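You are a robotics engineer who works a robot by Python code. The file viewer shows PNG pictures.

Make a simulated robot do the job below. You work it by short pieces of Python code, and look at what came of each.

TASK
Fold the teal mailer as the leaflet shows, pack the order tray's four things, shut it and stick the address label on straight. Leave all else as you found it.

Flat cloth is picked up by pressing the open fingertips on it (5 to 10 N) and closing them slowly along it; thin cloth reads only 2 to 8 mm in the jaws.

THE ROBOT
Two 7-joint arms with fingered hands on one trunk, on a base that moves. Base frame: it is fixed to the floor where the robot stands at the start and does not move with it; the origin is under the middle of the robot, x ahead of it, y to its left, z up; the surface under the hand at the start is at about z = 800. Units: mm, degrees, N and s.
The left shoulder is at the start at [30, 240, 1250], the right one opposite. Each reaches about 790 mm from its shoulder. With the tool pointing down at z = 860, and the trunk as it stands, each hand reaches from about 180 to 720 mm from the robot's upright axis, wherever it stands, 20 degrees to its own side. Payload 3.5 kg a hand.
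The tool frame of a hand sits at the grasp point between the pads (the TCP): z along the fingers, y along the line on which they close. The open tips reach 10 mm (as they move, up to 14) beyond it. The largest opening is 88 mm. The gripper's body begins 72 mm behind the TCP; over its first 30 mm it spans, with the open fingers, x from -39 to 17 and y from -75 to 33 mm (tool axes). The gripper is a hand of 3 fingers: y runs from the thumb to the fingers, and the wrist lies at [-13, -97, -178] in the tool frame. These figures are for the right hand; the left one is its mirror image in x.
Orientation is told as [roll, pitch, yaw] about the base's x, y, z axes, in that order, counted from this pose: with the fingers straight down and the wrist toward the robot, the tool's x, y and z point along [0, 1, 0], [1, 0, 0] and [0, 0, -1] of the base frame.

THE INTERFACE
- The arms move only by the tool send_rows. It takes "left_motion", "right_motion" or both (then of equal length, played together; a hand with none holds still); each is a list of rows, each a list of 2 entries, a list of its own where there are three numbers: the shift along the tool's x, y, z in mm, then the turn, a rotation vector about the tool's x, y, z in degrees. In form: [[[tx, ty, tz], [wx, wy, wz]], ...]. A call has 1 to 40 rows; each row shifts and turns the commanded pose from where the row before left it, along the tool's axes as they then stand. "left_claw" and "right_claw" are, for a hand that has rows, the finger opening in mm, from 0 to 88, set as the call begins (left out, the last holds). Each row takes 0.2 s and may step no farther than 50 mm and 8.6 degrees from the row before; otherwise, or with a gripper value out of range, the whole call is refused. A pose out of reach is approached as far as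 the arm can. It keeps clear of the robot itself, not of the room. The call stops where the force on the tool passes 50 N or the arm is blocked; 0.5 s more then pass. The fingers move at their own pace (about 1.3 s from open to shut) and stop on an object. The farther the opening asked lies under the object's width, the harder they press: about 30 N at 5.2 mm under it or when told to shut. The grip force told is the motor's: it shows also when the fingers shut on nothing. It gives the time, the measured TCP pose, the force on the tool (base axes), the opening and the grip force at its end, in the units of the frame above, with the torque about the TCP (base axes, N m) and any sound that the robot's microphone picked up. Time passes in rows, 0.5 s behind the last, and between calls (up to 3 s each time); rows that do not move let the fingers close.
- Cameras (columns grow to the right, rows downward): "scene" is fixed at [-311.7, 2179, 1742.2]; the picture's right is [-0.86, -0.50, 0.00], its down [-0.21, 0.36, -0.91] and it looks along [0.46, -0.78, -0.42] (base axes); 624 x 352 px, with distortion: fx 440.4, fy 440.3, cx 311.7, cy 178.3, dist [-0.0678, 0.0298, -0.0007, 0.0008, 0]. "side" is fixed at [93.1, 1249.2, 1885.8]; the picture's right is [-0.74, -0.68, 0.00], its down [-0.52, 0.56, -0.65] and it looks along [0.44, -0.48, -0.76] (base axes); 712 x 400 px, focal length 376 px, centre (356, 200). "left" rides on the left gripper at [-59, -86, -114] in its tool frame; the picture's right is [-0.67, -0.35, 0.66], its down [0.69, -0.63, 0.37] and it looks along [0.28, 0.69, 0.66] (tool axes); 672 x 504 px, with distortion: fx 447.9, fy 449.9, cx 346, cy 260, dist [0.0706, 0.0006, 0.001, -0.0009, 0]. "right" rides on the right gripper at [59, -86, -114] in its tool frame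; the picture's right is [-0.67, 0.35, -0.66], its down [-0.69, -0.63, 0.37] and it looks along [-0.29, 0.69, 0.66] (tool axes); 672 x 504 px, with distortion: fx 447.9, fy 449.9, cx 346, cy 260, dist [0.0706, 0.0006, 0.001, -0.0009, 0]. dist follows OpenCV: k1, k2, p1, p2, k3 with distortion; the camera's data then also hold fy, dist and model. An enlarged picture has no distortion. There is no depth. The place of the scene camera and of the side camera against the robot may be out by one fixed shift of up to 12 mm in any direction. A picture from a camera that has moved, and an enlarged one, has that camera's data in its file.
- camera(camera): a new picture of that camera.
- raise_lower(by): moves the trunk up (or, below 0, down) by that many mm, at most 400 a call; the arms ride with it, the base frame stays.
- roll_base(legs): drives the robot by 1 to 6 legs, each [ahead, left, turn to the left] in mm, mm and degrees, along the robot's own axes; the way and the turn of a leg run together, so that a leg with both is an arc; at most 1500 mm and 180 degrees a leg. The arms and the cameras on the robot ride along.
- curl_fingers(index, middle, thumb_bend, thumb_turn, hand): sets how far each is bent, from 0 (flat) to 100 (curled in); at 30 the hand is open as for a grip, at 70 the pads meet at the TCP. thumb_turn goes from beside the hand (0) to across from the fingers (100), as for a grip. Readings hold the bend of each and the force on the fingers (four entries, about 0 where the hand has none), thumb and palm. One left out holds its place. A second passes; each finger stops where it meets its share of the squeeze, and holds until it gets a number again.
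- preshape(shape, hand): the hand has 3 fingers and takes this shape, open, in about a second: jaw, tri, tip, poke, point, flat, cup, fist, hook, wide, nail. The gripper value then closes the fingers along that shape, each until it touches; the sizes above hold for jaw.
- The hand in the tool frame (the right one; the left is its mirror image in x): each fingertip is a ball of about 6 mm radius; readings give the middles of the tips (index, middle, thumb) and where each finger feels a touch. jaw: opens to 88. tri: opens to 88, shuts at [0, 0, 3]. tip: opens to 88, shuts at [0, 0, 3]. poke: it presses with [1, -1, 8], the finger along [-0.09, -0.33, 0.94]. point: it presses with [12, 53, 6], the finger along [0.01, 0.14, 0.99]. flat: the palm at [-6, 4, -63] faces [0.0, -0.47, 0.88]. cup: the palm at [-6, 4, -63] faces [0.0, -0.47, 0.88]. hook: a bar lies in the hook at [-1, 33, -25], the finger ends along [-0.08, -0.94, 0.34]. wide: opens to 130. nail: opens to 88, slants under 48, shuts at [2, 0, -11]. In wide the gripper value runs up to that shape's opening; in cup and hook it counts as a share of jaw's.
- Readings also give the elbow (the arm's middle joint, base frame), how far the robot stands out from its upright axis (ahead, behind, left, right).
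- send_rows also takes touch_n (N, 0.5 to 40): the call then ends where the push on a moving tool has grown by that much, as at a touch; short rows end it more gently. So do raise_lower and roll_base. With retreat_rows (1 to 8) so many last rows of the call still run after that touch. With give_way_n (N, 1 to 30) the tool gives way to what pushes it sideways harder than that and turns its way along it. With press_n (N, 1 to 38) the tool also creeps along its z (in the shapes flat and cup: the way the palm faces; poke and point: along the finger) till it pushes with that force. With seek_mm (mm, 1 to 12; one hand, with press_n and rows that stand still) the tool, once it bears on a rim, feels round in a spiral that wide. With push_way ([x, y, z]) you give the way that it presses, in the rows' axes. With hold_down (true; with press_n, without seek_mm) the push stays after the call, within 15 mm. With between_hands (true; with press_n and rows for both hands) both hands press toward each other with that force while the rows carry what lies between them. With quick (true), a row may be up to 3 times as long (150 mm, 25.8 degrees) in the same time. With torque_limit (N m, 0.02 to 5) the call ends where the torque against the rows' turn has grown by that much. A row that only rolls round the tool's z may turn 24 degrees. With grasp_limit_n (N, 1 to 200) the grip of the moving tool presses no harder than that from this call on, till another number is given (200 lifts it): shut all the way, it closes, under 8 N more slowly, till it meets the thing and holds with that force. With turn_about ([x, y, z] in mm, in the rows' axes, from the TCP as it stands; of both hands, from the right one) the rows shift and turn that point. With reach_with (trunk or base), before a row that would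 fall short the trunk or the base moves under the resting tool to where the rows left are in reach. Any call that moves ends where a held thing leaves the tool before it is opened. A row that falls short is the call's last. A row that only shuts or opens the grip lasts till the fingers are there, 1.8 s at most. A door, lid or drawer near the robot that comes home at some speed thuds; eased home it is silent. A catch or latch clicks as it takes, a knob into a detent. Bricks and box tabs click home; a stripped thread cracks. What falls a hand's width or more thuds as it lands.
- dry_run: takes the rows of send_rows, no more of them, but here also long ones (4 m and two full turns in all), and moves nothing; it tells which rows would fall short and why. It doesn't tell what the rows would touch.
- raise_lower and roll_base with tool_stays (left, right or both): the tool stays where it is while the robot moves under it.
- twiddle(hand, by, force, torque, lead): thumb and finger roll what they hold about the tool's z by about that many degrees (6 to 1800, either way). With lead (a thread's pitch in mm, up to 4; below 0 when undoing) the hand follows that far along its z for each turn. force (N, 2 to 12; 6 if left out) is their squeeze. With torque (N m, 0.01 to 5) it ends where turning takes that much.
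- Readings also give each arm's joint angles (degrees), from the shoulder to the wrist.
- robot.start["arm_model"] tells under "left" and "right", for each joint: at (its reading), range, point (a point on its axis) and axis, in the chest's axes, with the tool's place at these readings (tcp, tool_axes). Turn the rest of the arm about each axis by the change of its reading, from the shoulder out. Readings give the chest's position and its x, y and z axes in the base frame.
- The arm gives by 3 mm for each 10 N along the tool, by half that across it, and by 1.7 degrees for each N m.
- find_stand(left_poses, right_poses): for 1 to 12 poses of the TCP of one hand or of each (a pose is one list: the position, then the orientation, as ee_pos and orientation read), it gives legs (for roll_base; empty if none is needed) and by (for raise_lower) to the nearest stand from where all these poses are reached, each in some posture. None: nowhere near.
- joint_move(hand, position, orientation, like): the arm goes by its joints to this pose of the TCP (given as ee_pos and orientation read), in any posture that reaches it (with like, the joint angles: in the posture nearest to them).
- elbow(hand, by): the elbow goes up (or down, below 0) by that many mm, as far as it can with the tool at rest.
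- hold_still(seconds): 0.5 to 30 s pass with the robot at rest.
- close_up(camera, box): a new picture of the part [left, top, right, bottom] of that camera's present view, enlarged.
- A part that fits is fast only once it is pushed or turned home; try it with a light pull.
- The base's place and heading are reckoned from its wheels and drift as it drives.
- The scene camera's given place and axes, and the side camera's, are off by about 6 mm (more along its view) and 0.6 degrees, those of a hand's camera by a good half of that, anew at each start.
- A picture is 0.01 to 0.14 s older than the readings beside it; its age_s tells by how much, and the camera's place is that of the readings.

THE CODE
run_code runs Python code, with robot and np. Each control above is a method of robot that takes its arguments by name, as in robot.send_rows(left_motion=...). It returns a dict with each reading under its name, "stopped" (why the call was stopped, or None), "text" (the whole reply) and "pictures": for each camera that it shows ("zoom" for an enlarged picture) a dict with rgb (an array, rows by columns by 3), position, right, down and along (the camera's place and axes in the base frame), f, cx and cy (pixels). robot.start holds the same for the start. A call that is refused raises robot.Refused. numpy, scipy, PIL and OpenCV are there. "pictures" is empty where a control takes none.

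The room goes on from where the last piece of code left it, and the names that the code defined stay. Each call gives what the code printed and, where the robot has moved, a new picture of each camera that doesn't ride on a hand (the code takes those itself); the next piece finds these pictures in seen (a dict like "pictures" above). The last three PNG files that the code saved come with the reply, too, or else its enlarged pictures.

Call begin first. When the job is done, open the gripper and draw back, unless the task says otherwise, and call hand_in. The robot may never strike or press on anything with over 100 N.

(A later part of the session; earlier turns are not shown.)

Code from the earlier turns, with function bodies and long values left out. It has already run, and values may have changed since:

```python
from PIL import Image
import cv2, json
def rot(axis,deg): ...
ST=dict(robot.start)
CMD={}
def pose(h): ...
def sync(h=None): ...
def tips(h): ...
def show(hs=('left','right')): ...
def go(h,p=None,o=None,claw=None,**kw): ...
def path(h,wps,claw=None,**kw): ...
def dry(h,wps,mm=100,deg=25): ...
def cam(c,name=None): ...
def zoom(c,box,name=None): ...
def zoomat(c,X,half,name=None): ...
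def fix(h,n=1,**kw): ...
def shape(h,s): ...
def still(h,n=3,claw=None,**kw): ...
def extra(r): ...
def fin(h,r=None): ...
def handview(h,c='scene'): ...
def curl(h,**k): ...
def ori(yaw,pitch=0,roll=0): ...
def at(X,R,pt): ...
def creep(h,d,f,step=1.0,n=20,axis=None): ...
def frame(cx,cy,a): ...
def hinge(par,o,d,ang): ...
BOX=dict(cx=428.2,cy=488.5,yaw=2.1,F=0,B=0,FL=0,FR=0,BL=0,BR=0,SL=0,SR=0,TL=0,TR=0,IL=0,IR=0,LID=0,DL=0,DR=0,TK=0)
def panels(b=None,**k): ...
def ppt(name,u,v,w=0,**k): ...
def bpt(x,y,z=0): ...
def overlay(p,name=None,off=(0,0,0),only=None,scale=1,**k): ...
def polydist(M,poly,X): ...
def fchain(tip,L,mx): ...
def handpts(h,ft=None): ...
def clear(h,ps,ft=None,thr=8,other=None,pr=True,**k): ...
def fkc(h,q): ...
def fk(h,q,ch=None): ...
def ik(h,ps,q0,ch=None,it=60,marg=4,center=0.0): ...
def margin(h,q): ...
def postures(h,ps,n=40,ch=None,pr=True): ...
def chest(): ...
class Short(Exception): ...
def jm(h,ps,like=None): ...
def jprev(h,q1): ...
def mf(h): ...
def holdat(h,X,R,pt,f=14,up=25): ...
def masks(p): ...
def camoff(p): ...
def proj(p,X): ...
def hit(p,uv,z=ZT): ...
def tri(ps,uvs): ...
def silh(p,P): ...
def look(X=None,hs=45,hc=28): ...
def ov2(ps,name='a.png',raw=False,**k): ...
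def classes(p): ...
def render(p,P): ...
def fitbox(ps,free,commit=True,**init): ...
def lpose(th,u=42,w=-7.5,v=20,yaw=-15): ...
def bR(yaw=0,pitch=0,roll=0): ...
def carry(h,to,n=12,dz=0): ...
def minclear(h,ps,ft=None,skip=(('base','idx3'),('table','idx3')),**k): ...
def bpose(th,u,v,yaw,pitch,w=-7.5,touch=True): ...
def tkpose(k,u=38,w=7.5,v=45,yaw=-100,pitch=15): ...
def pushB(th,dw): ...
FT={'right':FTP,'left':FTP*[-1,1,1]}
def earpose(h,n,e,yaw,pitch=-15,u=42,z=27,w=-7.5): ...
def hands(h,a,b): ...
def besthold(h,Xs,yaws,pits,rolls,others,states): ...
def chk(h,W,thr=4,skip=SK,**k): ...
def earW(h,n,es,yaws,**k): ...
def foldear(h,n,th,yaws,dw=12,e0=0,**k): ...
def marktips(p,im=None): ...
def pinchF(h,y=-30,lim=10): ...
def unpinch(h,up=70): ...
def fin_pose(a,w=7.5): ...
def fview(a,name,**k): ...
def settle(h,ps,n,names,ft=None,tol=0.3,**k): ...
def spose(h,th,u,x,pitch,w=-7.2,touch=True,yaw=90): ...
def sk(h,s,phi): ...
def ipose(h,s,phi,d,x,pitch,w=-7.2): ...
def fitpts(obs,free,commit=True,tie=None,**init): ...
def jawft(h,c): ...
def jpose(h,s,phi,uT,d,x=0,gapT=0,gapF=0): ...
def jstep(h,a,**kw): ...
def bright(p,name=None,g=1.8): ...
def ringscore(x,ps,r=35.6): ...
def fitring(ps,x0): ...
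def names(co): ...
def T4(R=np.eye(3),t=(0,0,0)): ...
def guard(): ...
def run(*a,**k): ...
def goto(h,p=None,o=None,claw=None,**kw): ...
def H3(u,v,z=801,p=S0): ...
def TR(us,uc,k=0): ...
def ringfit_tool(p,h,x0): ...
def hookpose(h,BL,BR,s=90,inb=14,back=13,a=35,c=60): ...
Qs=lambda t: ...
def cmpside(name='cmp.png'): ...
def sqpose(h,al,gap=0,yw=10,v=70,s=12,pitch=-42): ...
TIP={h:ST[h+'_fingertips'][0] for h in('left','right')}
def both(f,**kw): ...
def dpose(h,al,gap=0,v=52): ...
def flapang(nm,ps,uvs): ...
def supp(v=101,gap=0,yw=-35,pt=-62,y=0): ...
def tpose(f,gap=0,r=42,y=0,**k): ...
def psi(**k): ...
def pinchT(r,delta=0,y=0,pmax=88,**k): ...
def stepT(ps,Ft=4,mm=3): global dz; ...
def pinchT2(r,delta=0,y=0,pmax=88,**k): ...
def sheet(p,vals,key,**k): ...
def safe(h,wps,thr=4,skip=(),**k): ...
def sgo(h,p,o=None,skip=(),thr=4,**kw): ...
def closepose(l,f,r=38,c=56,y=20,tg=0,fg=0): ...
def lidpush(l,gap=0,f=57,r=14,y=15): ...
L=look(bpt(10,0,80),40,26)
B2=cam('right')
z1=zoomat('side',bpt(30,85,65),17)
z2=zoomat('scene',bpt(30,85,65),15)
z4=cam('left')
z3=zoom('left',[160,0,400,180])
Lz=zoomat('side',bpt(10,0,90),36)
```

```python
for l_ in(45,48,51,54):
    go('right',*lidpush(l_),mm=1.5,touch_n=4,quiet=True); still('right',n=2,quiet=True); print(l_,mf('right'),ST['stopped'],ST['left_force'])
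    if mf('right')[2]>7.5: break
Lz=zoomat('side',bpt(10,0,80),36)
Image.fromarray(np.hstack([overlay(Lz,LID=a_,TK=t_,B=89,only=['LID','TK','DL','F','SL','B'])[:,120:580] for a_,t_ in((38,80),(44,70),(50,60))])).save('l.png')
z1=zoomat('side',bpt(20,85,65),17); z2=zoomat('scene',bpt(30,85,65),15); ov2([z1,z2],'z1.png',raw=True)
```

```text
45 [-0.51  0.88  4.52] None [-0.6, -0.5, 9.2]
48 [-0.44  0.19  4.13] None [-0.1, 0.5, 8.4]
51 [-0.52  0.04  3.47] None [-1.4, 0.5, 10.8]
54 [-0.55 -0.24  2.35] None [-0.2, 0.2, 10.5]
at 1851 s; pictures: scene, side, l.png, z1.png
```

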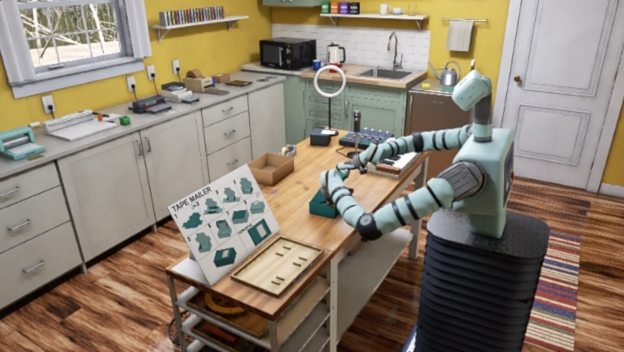

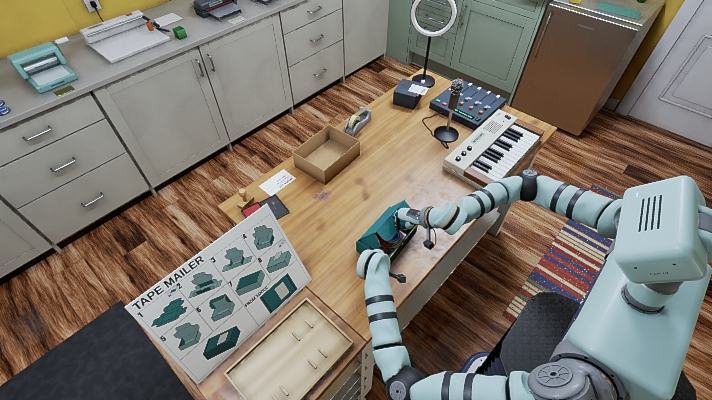

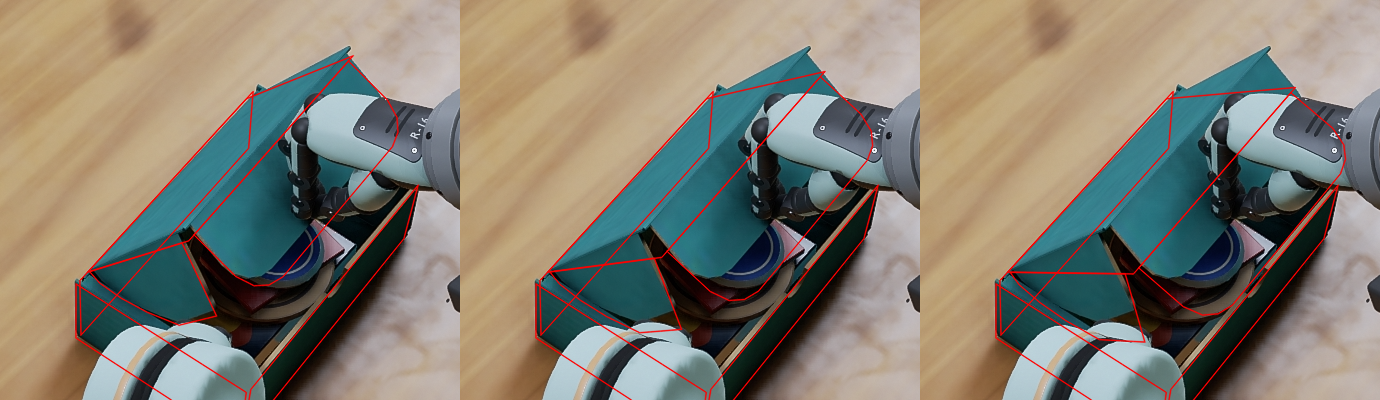

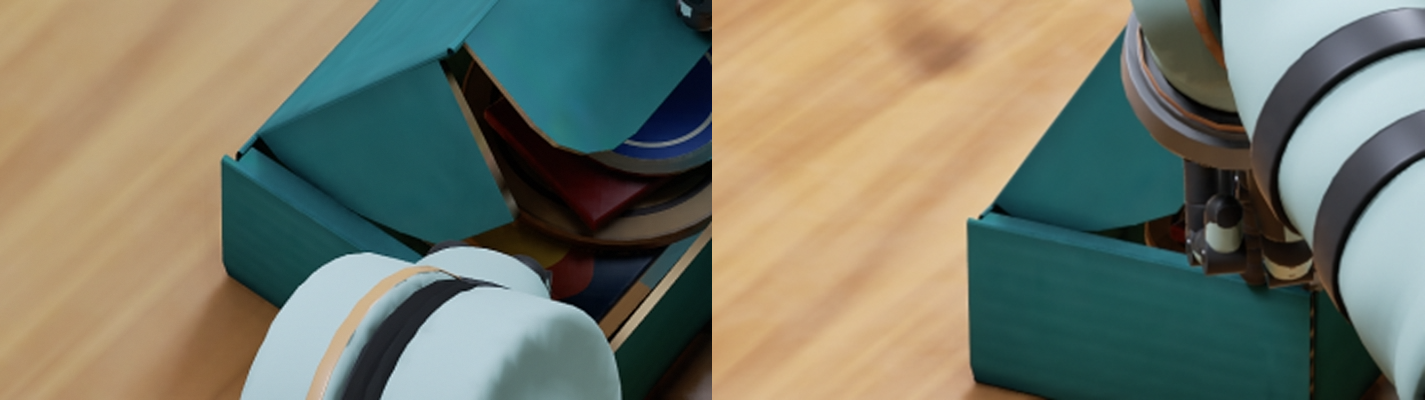

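```python
go('right',CMD['right'][0]+[0,0,45],mm=6)
go('right',CMD['right'][0]+[-50,-60,15],mm=12)
L=look(bpt(10,0,80),40,26); b_=fitbox(L[:1],['LID'],commit=False,LID=25,TK=68); 
Lz=zoomat('side',bpt(10,0,100),36)
Image.fromarray(np.hstack([overlay(Lz,LID=b_['LID'],TK=t_,only=['LID','TK','DL','DR','F','SL','B'])[:,120:580] for t_ in(62,70,78)])).save('l.png')
```

```text
R p [466.9 641.6 985.9] o [  0.1 -16.6   4.9] F [0.1, -0.2, 0.2] gap 0.0 gf 6.3 ff [0.0, 0.0, 0.0, 0.1, 0.1, 0.0] cmd-err [-0.5 -0.2  1.5]
R p [414.8 580.1 999. ] o [  0.1 -16.7   4.9] F [-0.8, 0.2, -0.3] gap 0.0 gf 6.3 ff [0.0, 0.0, 0.0, 0.1, 0.0, 0.1] cmd-err [-2.6 -1.7 -0.4]
{'LID': 55.6} cost -11.6 best -30.4
at 1855 s; pictures: scene, side, l.png
```

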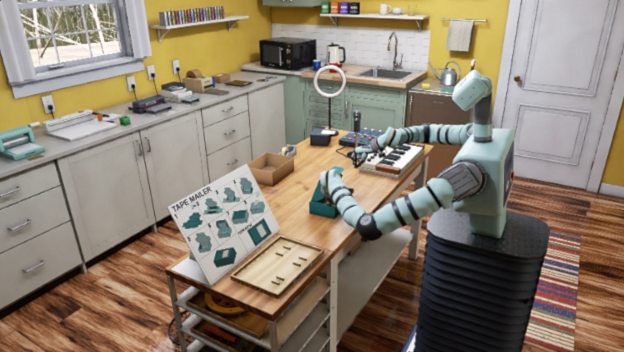

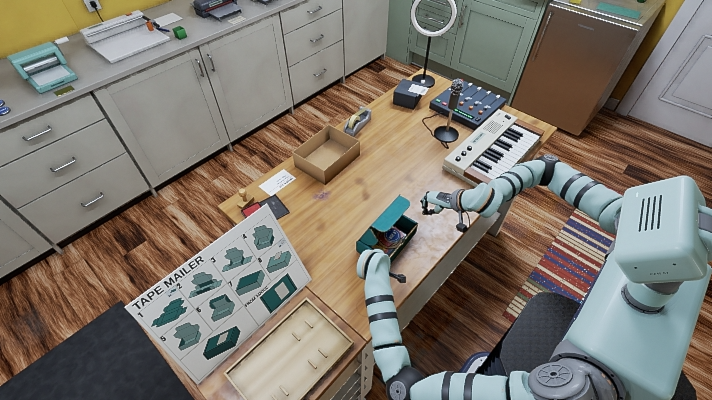

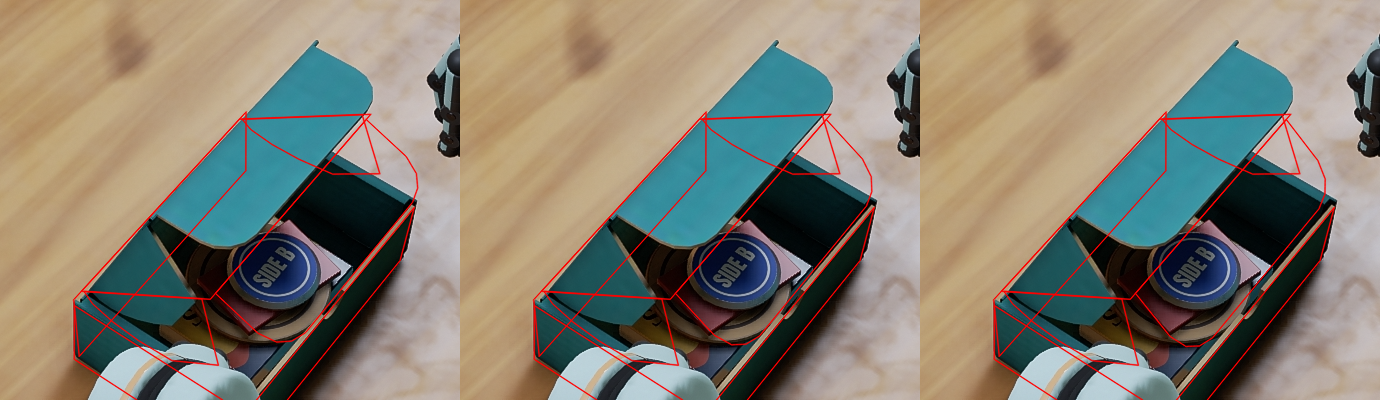

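```python
import inspect
BOX['LID']=27; BOX['TK']=68
show('left'); show('right')
pl=cam('left'); pr_=cam('right')
Image.fromarray(np.hstack([np.asarray(pl['rgb']).astype(np.uint8),np.asarray(pr_['rgb']).astype(np.uint8)])).save('a.png')
z1=zoomat('side',bpt(20,0,80),45,'b.png')
z2=zoomat('scene',bpt(20,0,80),40,'c.png')
```

```text
L p [441.9 767.2 866.4] o [ -0.2   1.6 -53. ] F [-1.7, 0.1, 10.2] gap 0.0 gf 0.1 ff [10.7, 0.0, 0.1, 0.0, 0.0, 0.1] cmd-err [-0.2 -2.3  5. ]
R p [414.8 580.1 999. ] o [  0.1 -16.7   4.9] F [-0.8, 0.2, -0.3] gap 0.0 gf 6.3 ff [0.0, 0.0, 0.0, 0.1, 0.0, 0.1] cmd-err [-2.6 -1.7 -0.4]
at 1855 s; pictures: a.png, b.png, c.png
```

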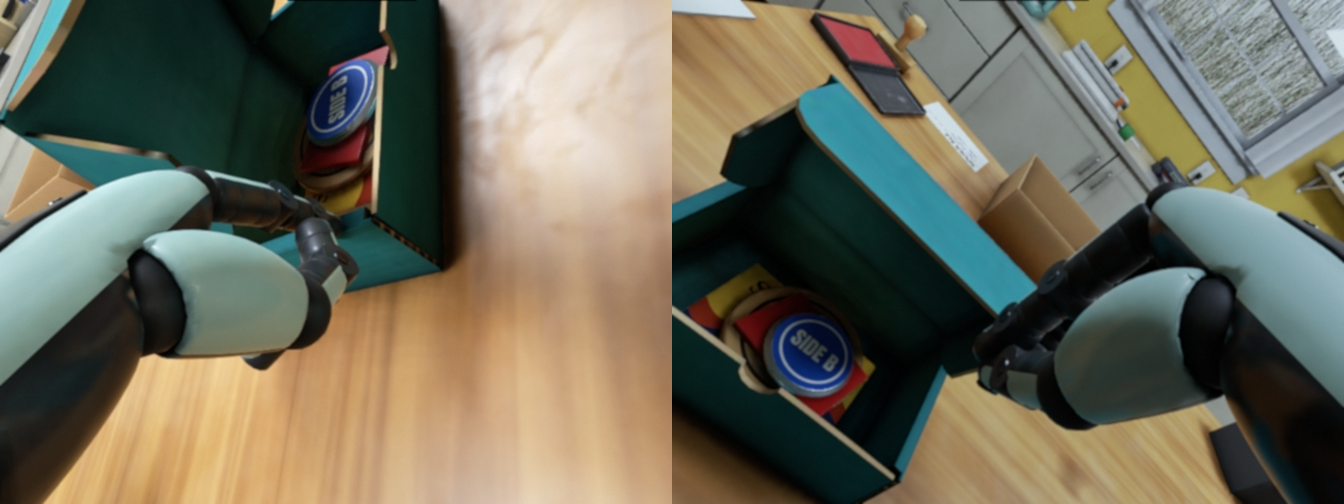

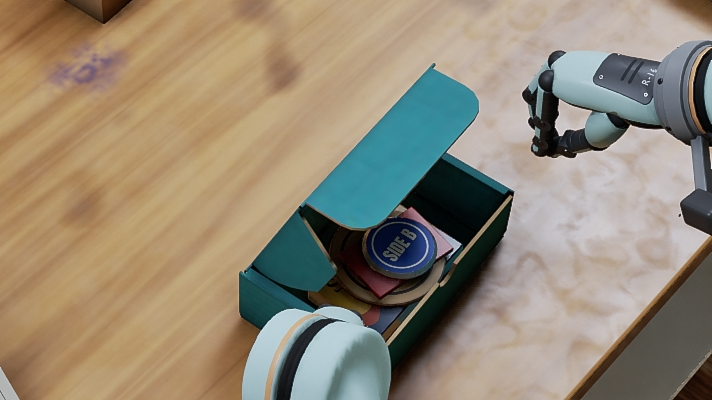

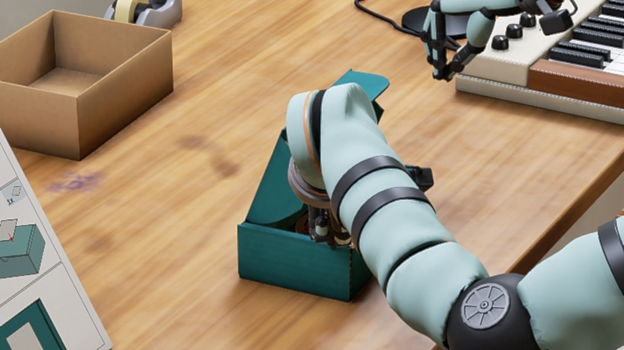

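```python
za=zoom('left',[0,0,440,330]); zb=zoom('right',[0,60,440,390])
ov2([za,zb],'a.png',only=['DL','DR','LID','TK','TL','TR','F'])
ov2([za,zb],'b.png',raw=True)
print(FT)
def dp2(h,al,gap=0,v=52,yw=50,pt=-55,u=41,roll=0):
    sg=1 if h=='left' else -1; nm='DL' if h=='left' else 'DR'
    R=bR(-sg*yw,pt,roll); X=ppt(nm,u,-sg*v,-(7.0+gap),**{nm:al}); return at(X,R,np.array(TIP[h]))
for yw,pt in((30,-35),(45,-45),(55,-55),(70,-45),(40,-60)):
    for al in(86,120):
        ps=dp2('right',al,yw=yw,pt=pt); print(yw,pt,al,np.round(ps[0]),end=' '); clear('right',ps,ft=FT['right']['point'] if isinstance(FT['right'],dict) else FT['right'],DR=al,thr=12)
```

```text
{'right': array([[ 12.1,  51.9,   0.4],
       [ -7.8,  -6.3, -48.3],
       [ 14.9,  26.6, -22.2]]), 'left': array([[-12.1,  51.9,   0.4],
       [  7.8,  -6.3, -48.3],
       [-14.9,  26.6, -22.2]])}
30 -35 86 [494. 503. 862.] [('DR', 'idx3', 0.9)]
30 -35 120 [493. 527. 863.] [('DR', 'idx3', 1.5)]
45 -45 86 [508. 501. 855.] [('DR', 'idx3', 1.1)]
45 -45 120 [507. 526. 855.] [('DR', 'idx3', 1.5)]
55 -55 86 [518. 505. 849.] [('DR', 'idx3', 1.1)]
55 -55 120 [517. 530. 849.] [('SR', 'th2', 9.5), ('TR', 'th2', 9.5), ('DR', 'idx3', 1.4)]
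70 -45 86 [525. 498. 855.] [('DR', 'idx3', 1.3)]
70 -45 120 [524. 523. 855.] [('DR', 'idx3', 1.4)]
40 -60 86 [513. 510. 846.] [('DR', 'idx3', 0.8), ('table', 'cam', 1.7)]
40 -60 120 [512. 535. 847.] [('FR', 'th2', 5.4), ('SR', 'th2', -0.0), ('TR', 'th2', -0.0), ('IR', 'th2', 4.2), ('DR', 'idx3', 1.3), ('table', 'cam', 2.3)]
at 1855 s; pictures: a.png, b.png
```

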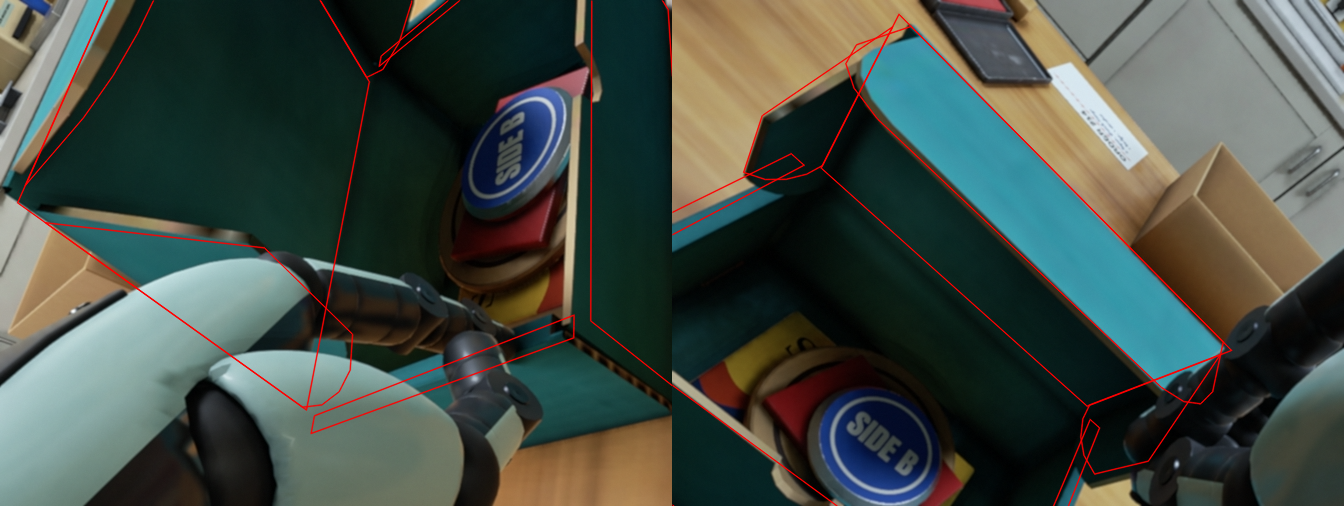

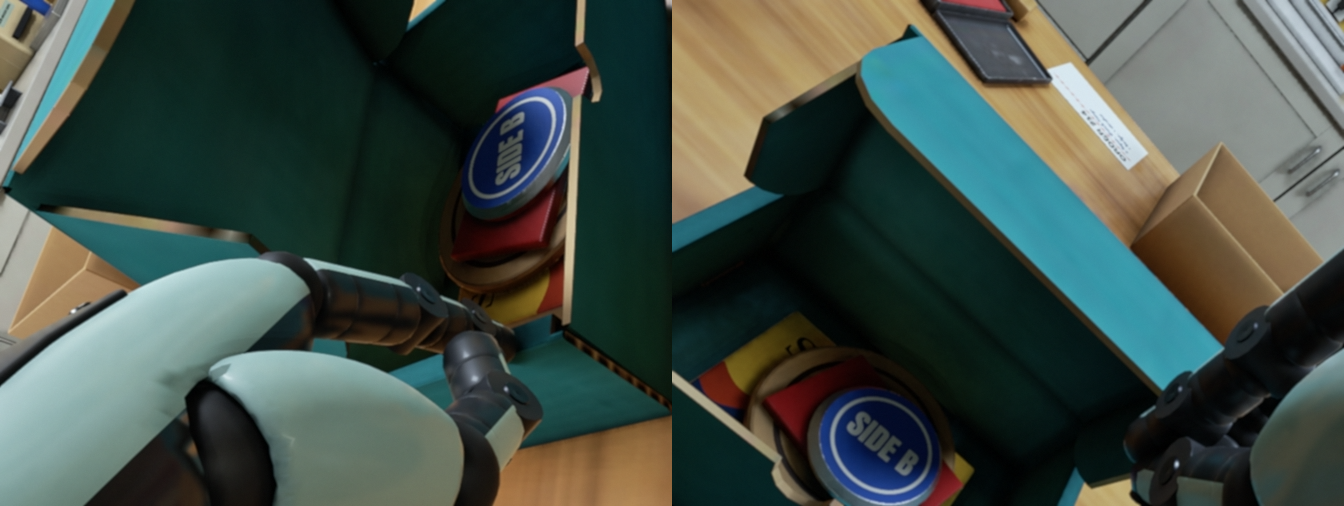

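```python
sync('right')
p0=dp2('right',86,gap=14,yw=45,pt=-45)
up=(p0[0]+np.array([-20,-25,70.]),p0[1])
sgo('right',CMD['right'][0]+[-10,-70,0],CMD['right'][1])
shape('right','point'); sync('right')
print(np.round(tips('right'),1), ST['right_fingertips'])
dry('right',[up,p0,dp2('right',120,yw=45,pt=-45)])
sgo('right',*up); sgo('right',*p0)
print(np.round(tips('right')[0],1), np.round(ppt('DR',41,52,-21),1))
pr_=cam('right'); ov2([pr_,zoomat('side',bpt(20,-40,80),45)],'a.png',only=['DL','DR','LID','TK','TL','TR','F'])
```

```text
R p [406.7 508.8 997.6] o [  0.1 -16.6   4.9] F [-0.1, 0.2, 0.1] gap 0.0 gf 6.2 ff [0.1, 0.0, 0.0, 0.1, 0.0, 0.1] cmd-err [ 1.9 -1.3 -1.4]
[[ 459.   525.7 1016.5]
 [ 388.2  499.9 1037.7]
 [ 433.5  526.6 1024.8]] [[12.1, 56.7, -2.8], [-7.5, -7.0, -43.9], [15.2, 34.8, -18.0]]
dry: every row is in reach
right fingertips at the last pose, as now bent (base frame): [[522.0, 562.0, 899.0], [490.0, 492.0, 883.0], [503.0, 544.0, 894.0]]
R p [491.  461.2 924.5] o [ -0.1 -44.9  50. ] F [-0.4, 0.2, -0.1] gap 0.0 gf 0.1 ff [0.0, 0.0, 0.0, 0.1, 0.0, 0.1] cmd-err [ 0.8 -1.2 -0.7]
R p [509.9 488.2 855.7] o [  0.2 -45.1  50. ] F [0.8, 0.1, -0.2] gap 0.0 gf 0.0 ff [0.0, 0.0, 0.0, 0.1, 0.1, 0.1] cmd-err [-0.3  0.8  0.5]
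[524.7 524.  892.6] [525.2 524.8 892.5]
at 1863 s; pictures: scene, side, a.png
```

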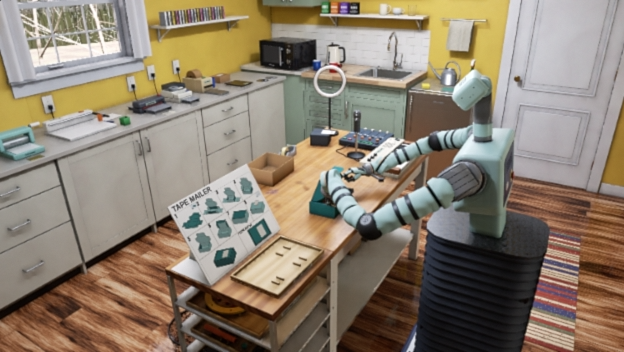

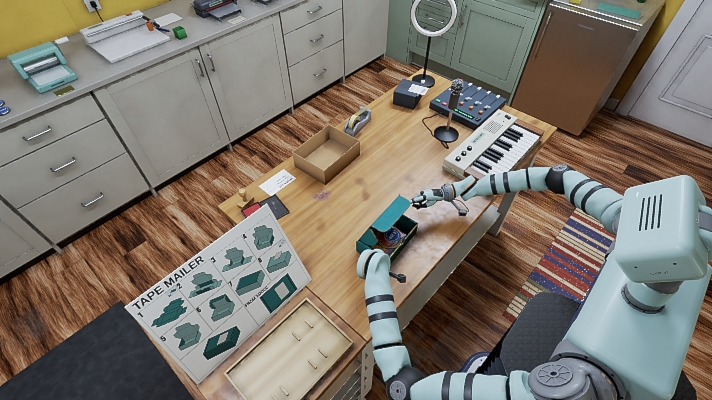

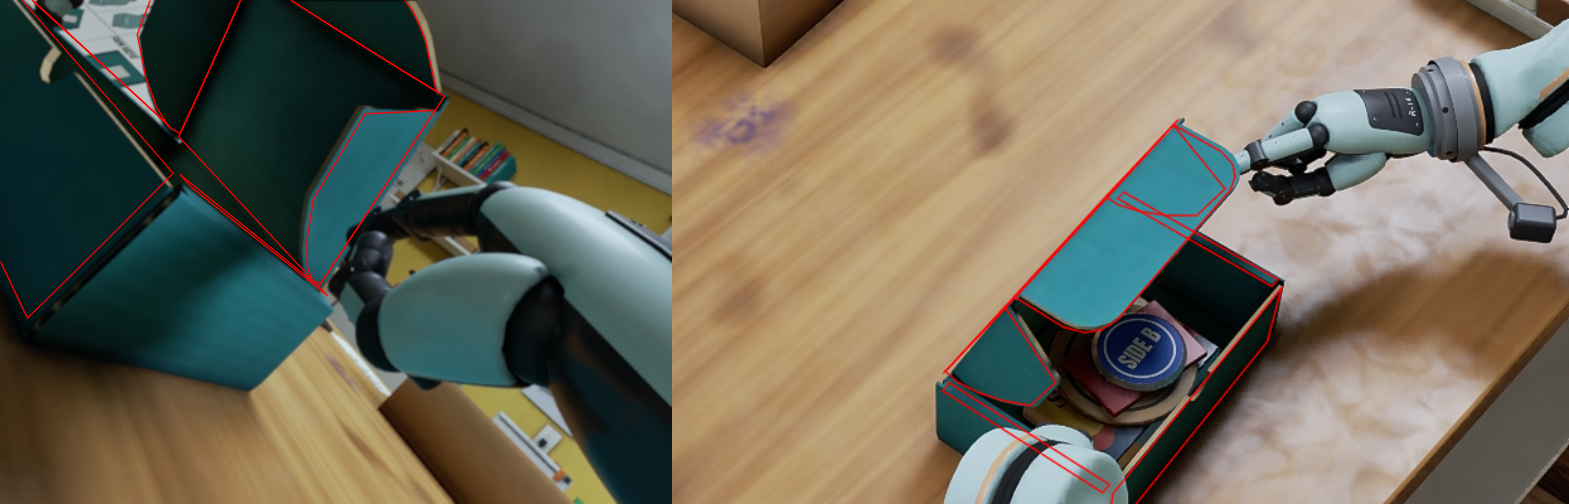

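```python
k=dict(yw=45,pt=-45)
go('right',*dp2('right',86,gap=3,**k),quiet=True); fix('right')
for al in(90,100,110,120):
    path('right',[dp2('right',al-5,**k),dp2('right',al,**k)],quiet=True); still('right',quiet=True); print(al,mf('right'),ST['right_finger forces'],np.round(tips('right')[0],1),np.round(ppt('DR',41,52,-7,DR=al),1))
pa=cam('right'); sa=zoomat('side',bpt(20,-40,80),45)
ov2([pa,sa],'a.png',only=['DL','DR','LID','TK','TL','TR','F'],DR=120)
path('right',[dp2('right',110,**k),dp2('right',100,**k),dp2('right',90,**k),dp2('right',86,gap=14,**k)],quiet=True); fix('right')
pb=cam('right'); sb=zoomat('side',bpt(20,-40,80),45)
ov2([pb,sb],'b.png',only=['DL','DR','LID','TK','TL','TR','F'],DR=94)
```

```text
90 [-0.23 -0.1  -0.03] [0.1, 0.0, 0.0, 0.1, 0.1, 0.1] [523.2 539.2 892. ] [522.2 541.4 891.9]
100 [ 0.04 -0.33 -0.17] [0.8, 0.0, 0.0, 0.0, 0.1, 0.1] [524.8 546.1 891.1] [521.  548.5 891.7]
110 [ 0.   -1.07 -0.27] [0.8, 0.1, 0.0, 0.0, 0.0, 0.1] [522.4 554.7 892.8] [521.  555.8 891.9]
120 [-0.02 -0.98 -0.27] [1.4, 0.1, 0.0, 0.0, 0.0, 0.0] [523.6 560.8 893.5] [522.1 562.9 892.7]
at 1874 s; pictures: scene, side, a.png, b.png
```

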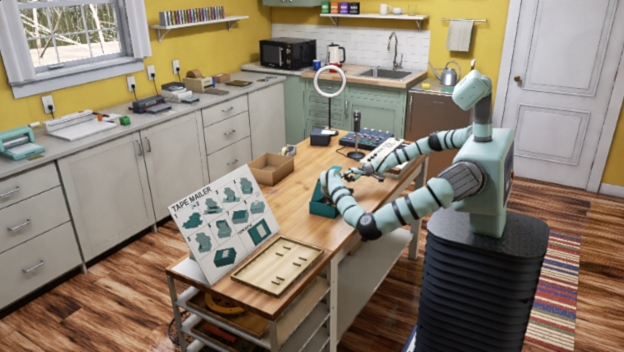

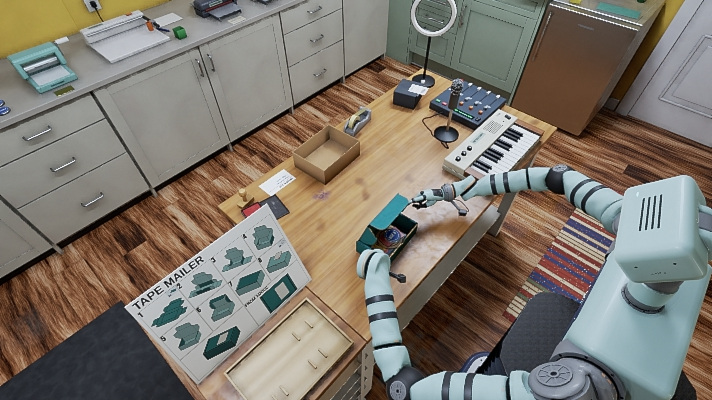

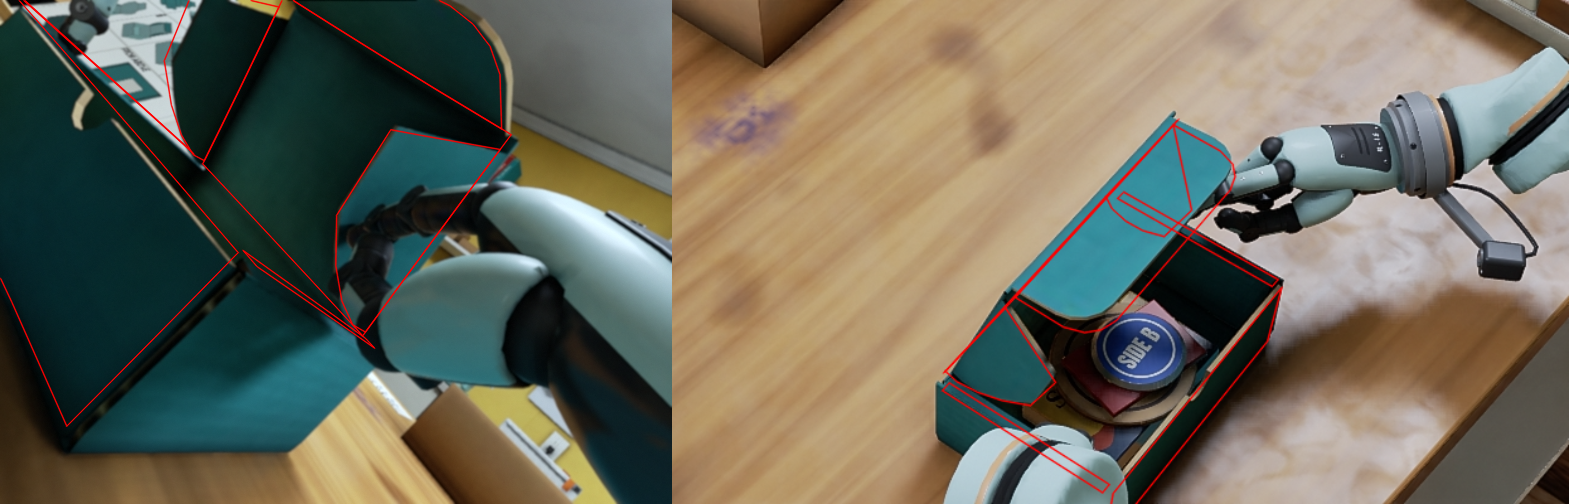

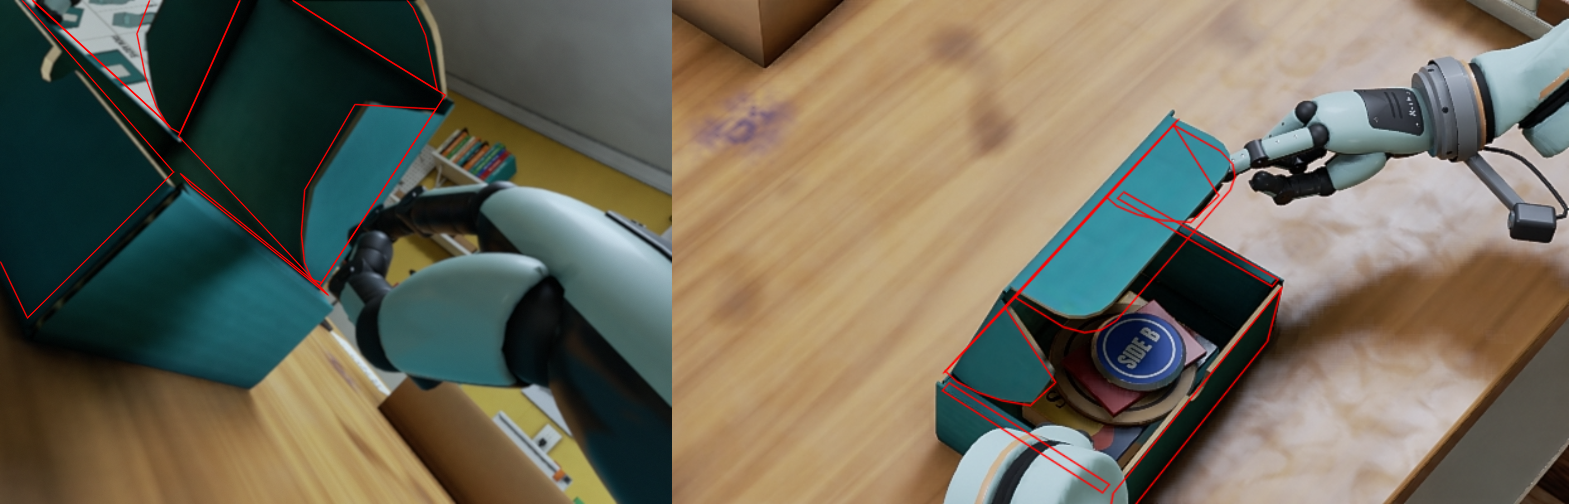

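```python
BOX['LID']=22.5
def feel(h,k,a0=80,a1=104,st=3):
    nm='DL' if h=='left' else 'DR'; sg=1 if h=='left' else -1
    go(h,*dp2(h,a0,**k),quiet=True); fix(h); out=[]
    for al in np.arange(a0,a1+1,st):
        go(h,*dp2(h,al,**k),quiet=True); still(h,2,quiet=True)
        M=panels(**{nm:90})[nm][0]; q=np.linalg.inv(M)@np.r_[tips(h)[0],1]
        ang=90+np.degrees(np.arctan2(q[2],q[0])+np.arcsin(7/np.hypot(q[0],q[2])))
        f=ST[h+'_finger forces'][0]; out.append((round(ang,1),f))
        if f>=0.5: break
    print(out)
go('right',*dp2('right',86,gap=3,**k),quiet=True); fix('right')
path('right',[dp2('right',a,**k) for a in(92,100,107,114,120,124,128)],quiet=True); still('right',quiet=True); print(mf('right'),ST['right_finger forces'],np.round(tips('right')[0],1),np.round(ppt('DR',41,52,-7,DR=128),1))
pa=cam('right'); sa=zoomat('side',bpt(20,-40,80),45)
ov2([pa,sa],'a.png',only=['DL','DR','LID','TK','TL','TR','F'],DR=126)
path('right',[dp2('right',a,**k) for a in(120,110,100,90,80)],quiet=True)
feel('right',k)
go('right',*dp2('right',86,gap=14,**k),quiet=True); fix('right')
pb=cam('right'); sb=zoomat('side',bpt(20,-40,80),45)
ov2([pb,sb],'b.png',only=['DL','DR','LID','TK','TL','TR','F'],DR=94)
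```

```text
[-0.2  -1.4  -0.09] [1.3, 0.1, 0.0, 0.1, 0.0, 0.0] [526.1 566.9 898. ] [526.6 568.6 897.7]
[(np.float64(76.4), 0.0), (np.float64(81.3), 0.0), (np.float64(84.4), 0.0), (np.float64(86.4), 0.0), (np.float64(89.7), 0.1), (np.float64(94.1), 0.1), (np.float64(93.0), 0.1), (np.float64(99.1), 0.2), (np.float64(102.1), 0.7)]
at 1893 s; pictures: scene, side, a.png, b.png
```

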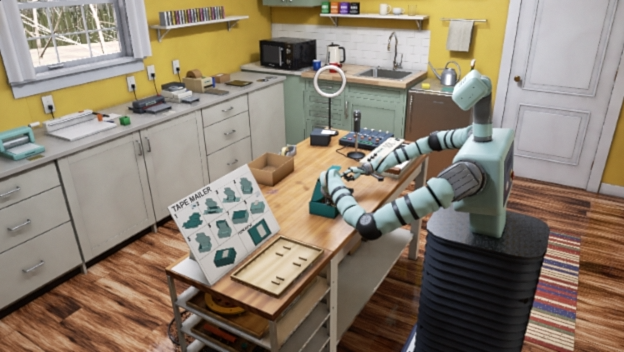

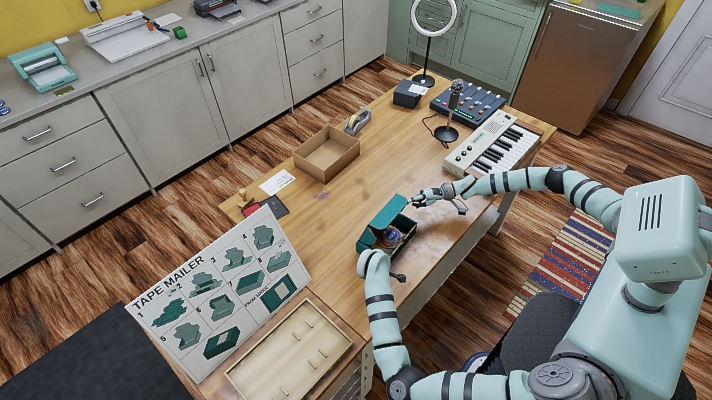

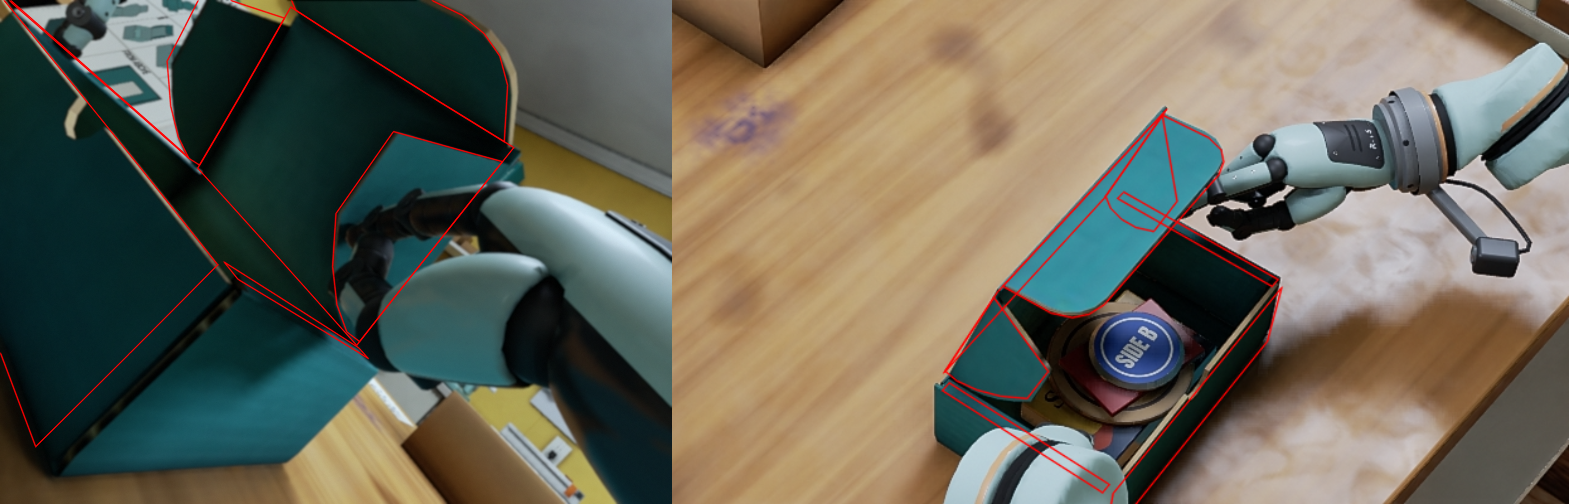

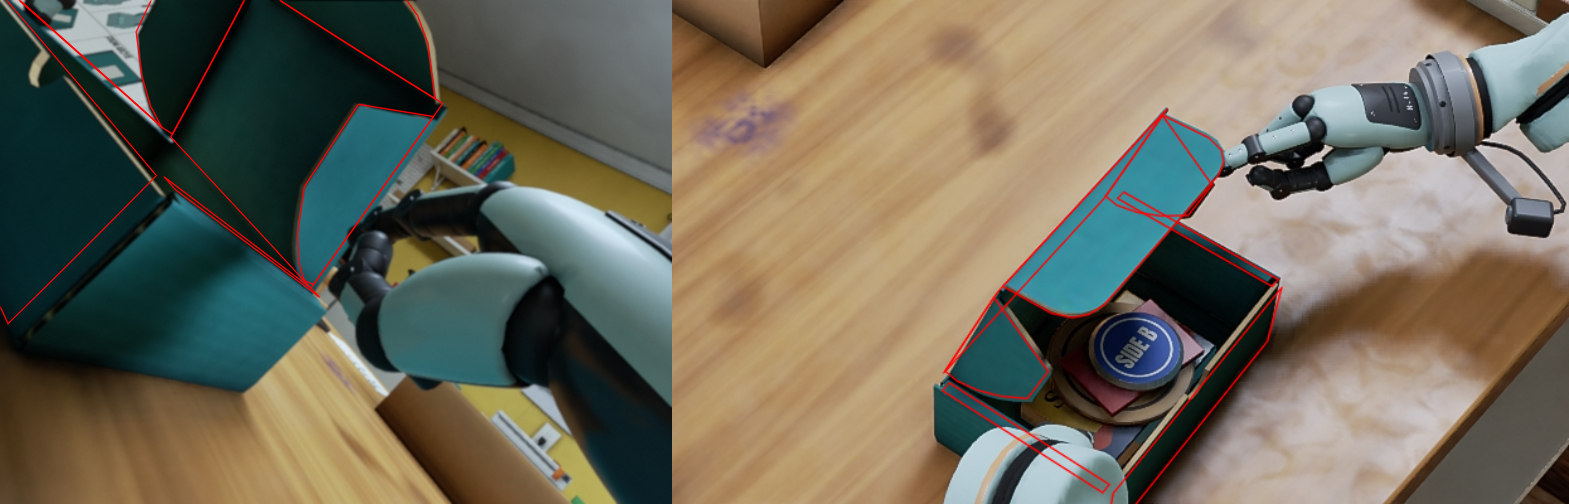

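```python
BOX['DR']=96
ps=look(bpt(10,0,50),45,36)
b=fitbox(ps,['cx','cy','yaw'],commit=False) if 'commit' in inspect.signature(fitbox).parameters else None
ov2(ps,'a.png',only=['DL','DR','LID','TK','TL','TR','F','SL','B'])
```

```text
{'cx': 508.8, 'cy': 631.1, 'yaw': 6.5} cost -16.9 best -36.9
at 1893 s; pictures: a.png
```

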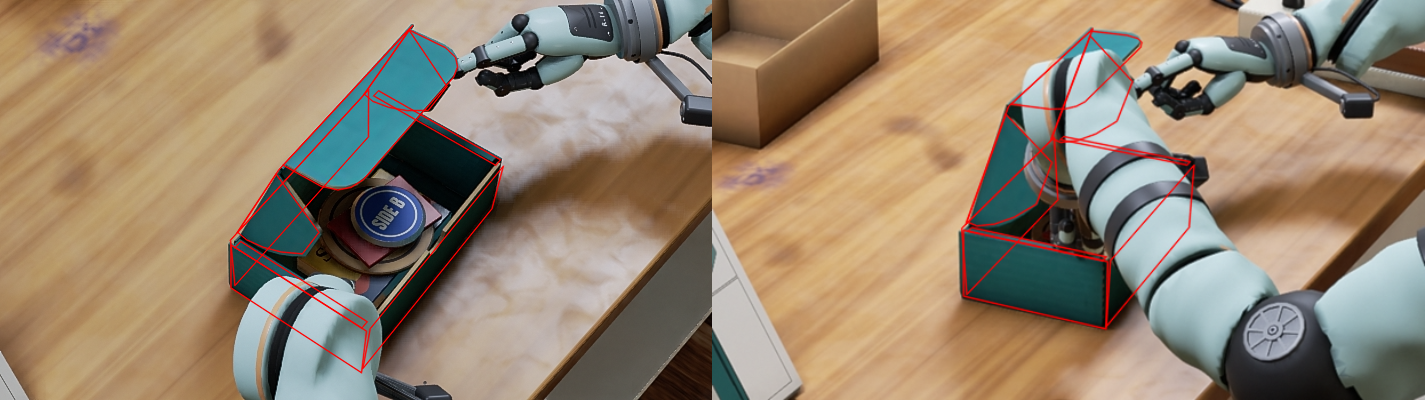

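```python
BOX.update(cx=509.3,cy=631,yaw=6.0)
Rh=bR(50,-5); tipR=np.array(ST['right_fingertips'][0]); print(tipR)
Xh=bpt(-36,-91,66); tg=at(Xh,Rh,tipR)
clear('right',tg,thr=15,other=pose('left'))
sync('right'); w1=(CMD['right'][0]+[-25,-25,25],CMD['right'][1]); w2=(tg[0]+[-5,-15,35],Rh); w3=(tg[0]+[0,0,8],Rh)
dry('right',[w1,w2,w3]); safe('right',[w1,w2,w3])
path('right',[w1,w2],quiet=True); goto('right',*w3)
print(np.round(tips('right')[0],1),np.round(Xh,1))
pr_=cam('right'); sa=zoomat('side',Xh,18); sb=zoomat('scene',Xh,14)
Image.fromarray(np.hstack([cv2.resize(marktips(p,overlay(p,only=['TR','F','SR','IR'])),(int(p['rgb'].shape[1]*400/p['rgb'].shape[0]),400)) for p in(sa,sb)])).save('a.png')
ov2([pr_],'b.png',only=['TR','F','SR','IR'])
```

```text
[11.8 53.   0.8]
[('FR', 'idx3', 3.4), ('SR', 'idx3', 0.2), ('TR', 'idx3', -0.5), ('IR', 'idx3', 0.5)]
dry: every row is in reach
right fingertips at the last pose, as now bent (base frame): [[482.0, 537.0, 874.0], [464.0, 473.0, 917.0], [464.0, 514.0, 895.0]]
R p [465.1 485.4 871.1] o [ 0.3 -4.9 56.1] F [-0.3, 0.3, -0.5] gap 0.3 gf 0.1 ff [0.1, 0.0, 0.1, 0.0, 0.1, 0.1] cmd-err [ 1.9 -0.9 -0.1]
[484.8 535.9 874.9] [483.  536.7 867. ]
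at 1896 s; pictures: scene, side, a.png, b.png
```

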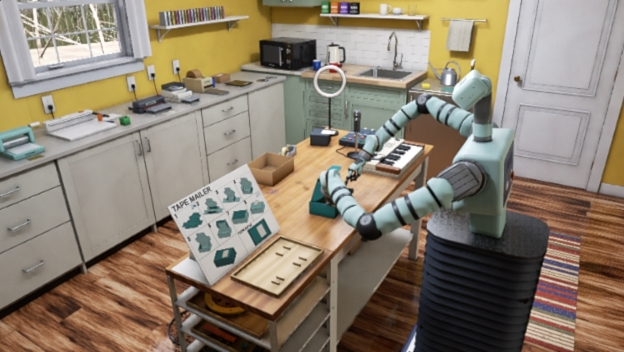

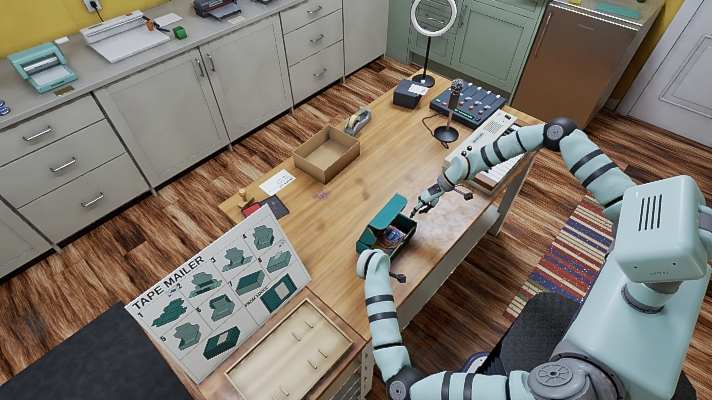

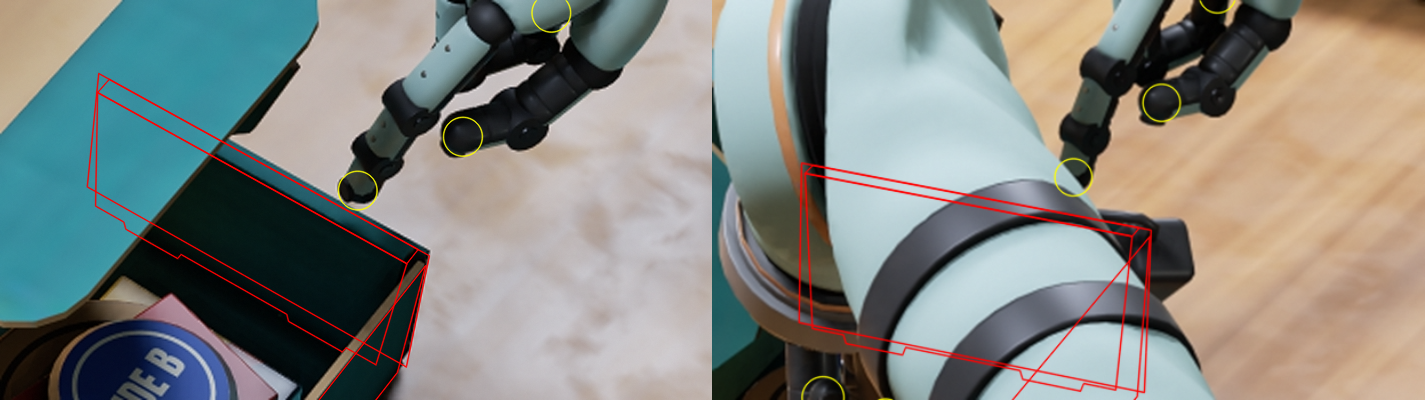

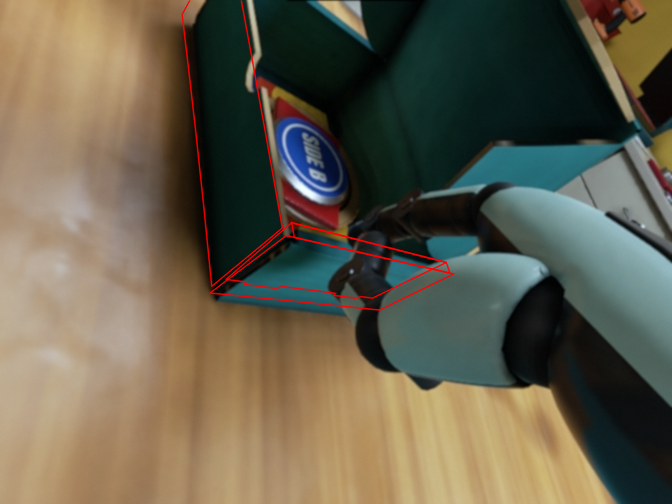

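```python
def presswall(h,tg,f=10):
    go(h,tg[0]+[0,0,-8],tg[1],mm=2,touch_n=2.5,quiet=True)
    go(h,CMD[h][0]+[0,0,-(f-3)*0.45],quiet=True,mm=3)
    still(h,quiet=True); F=mf(h)[2]
    if abs(F-f)>2: go(h,CMD[h][0]+[0,0,-(f-F)*0.45],quiet=True); still(h,quiet=True)
    q=rot([0,0,1],-BOX['yaw'])@(tips(h)[0]-bpt(0,0,0))
    print('hold',h,mf(h),ST[h+'_finger forces'],'tip in box',np.round(q,1))
presswall('right',tg)
if mf('right')[2]>7:
    go('left',CMD['left'][0]+[0,0,15],quiet=True); sync('left')
    k=dict(yw=45,pt=-45); p0=dp2('left',86,gap=14,**k)
    w1=(CMD['left'][0]+[-5,25,15],CMD['left'][1]); w2=(p0[0]+[-10,15,25],p0[1])
    dry('left',[w1,w2,p0,dp2('left',126,**k)]); safe('left',[w1,w2,p0])
    path('left',[w1,w2],quiet=True); goto('left',*p0)
    pb=cam('left'); sb=zoomat('side',bpt(20,40,80),45)
    ov2([pb,sb],'b.png',only=['DL','DR','LID','TK','TL','TR','F'])
```

```text
hold right [-0.51 -1.58  9.32] [9.7, 0.0, 0.0, 0.0, 0.1, 0.1] tip in box [-33.5 -91.1  64.4]
dry: every row is in reach
left fingertips at the last pose, as now bent (base frame): [[515.0, 696.0, 897.0], [468.0, 759.0, 889.0], [485.0, 715.0, 894.0]]
L p [486.4 772.7 857.9] o [ -0.4 -45.  -38.4] F [-1.2, 0.1, -1.5] gap 80.7 gf 0.0 ff [0.0, 0.0, 0.0, 0.0, 0.1, 0.1] cmd-err [-0.6  1.  -1.1]
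at 1907 s; pictures: scene, side, b.png
```

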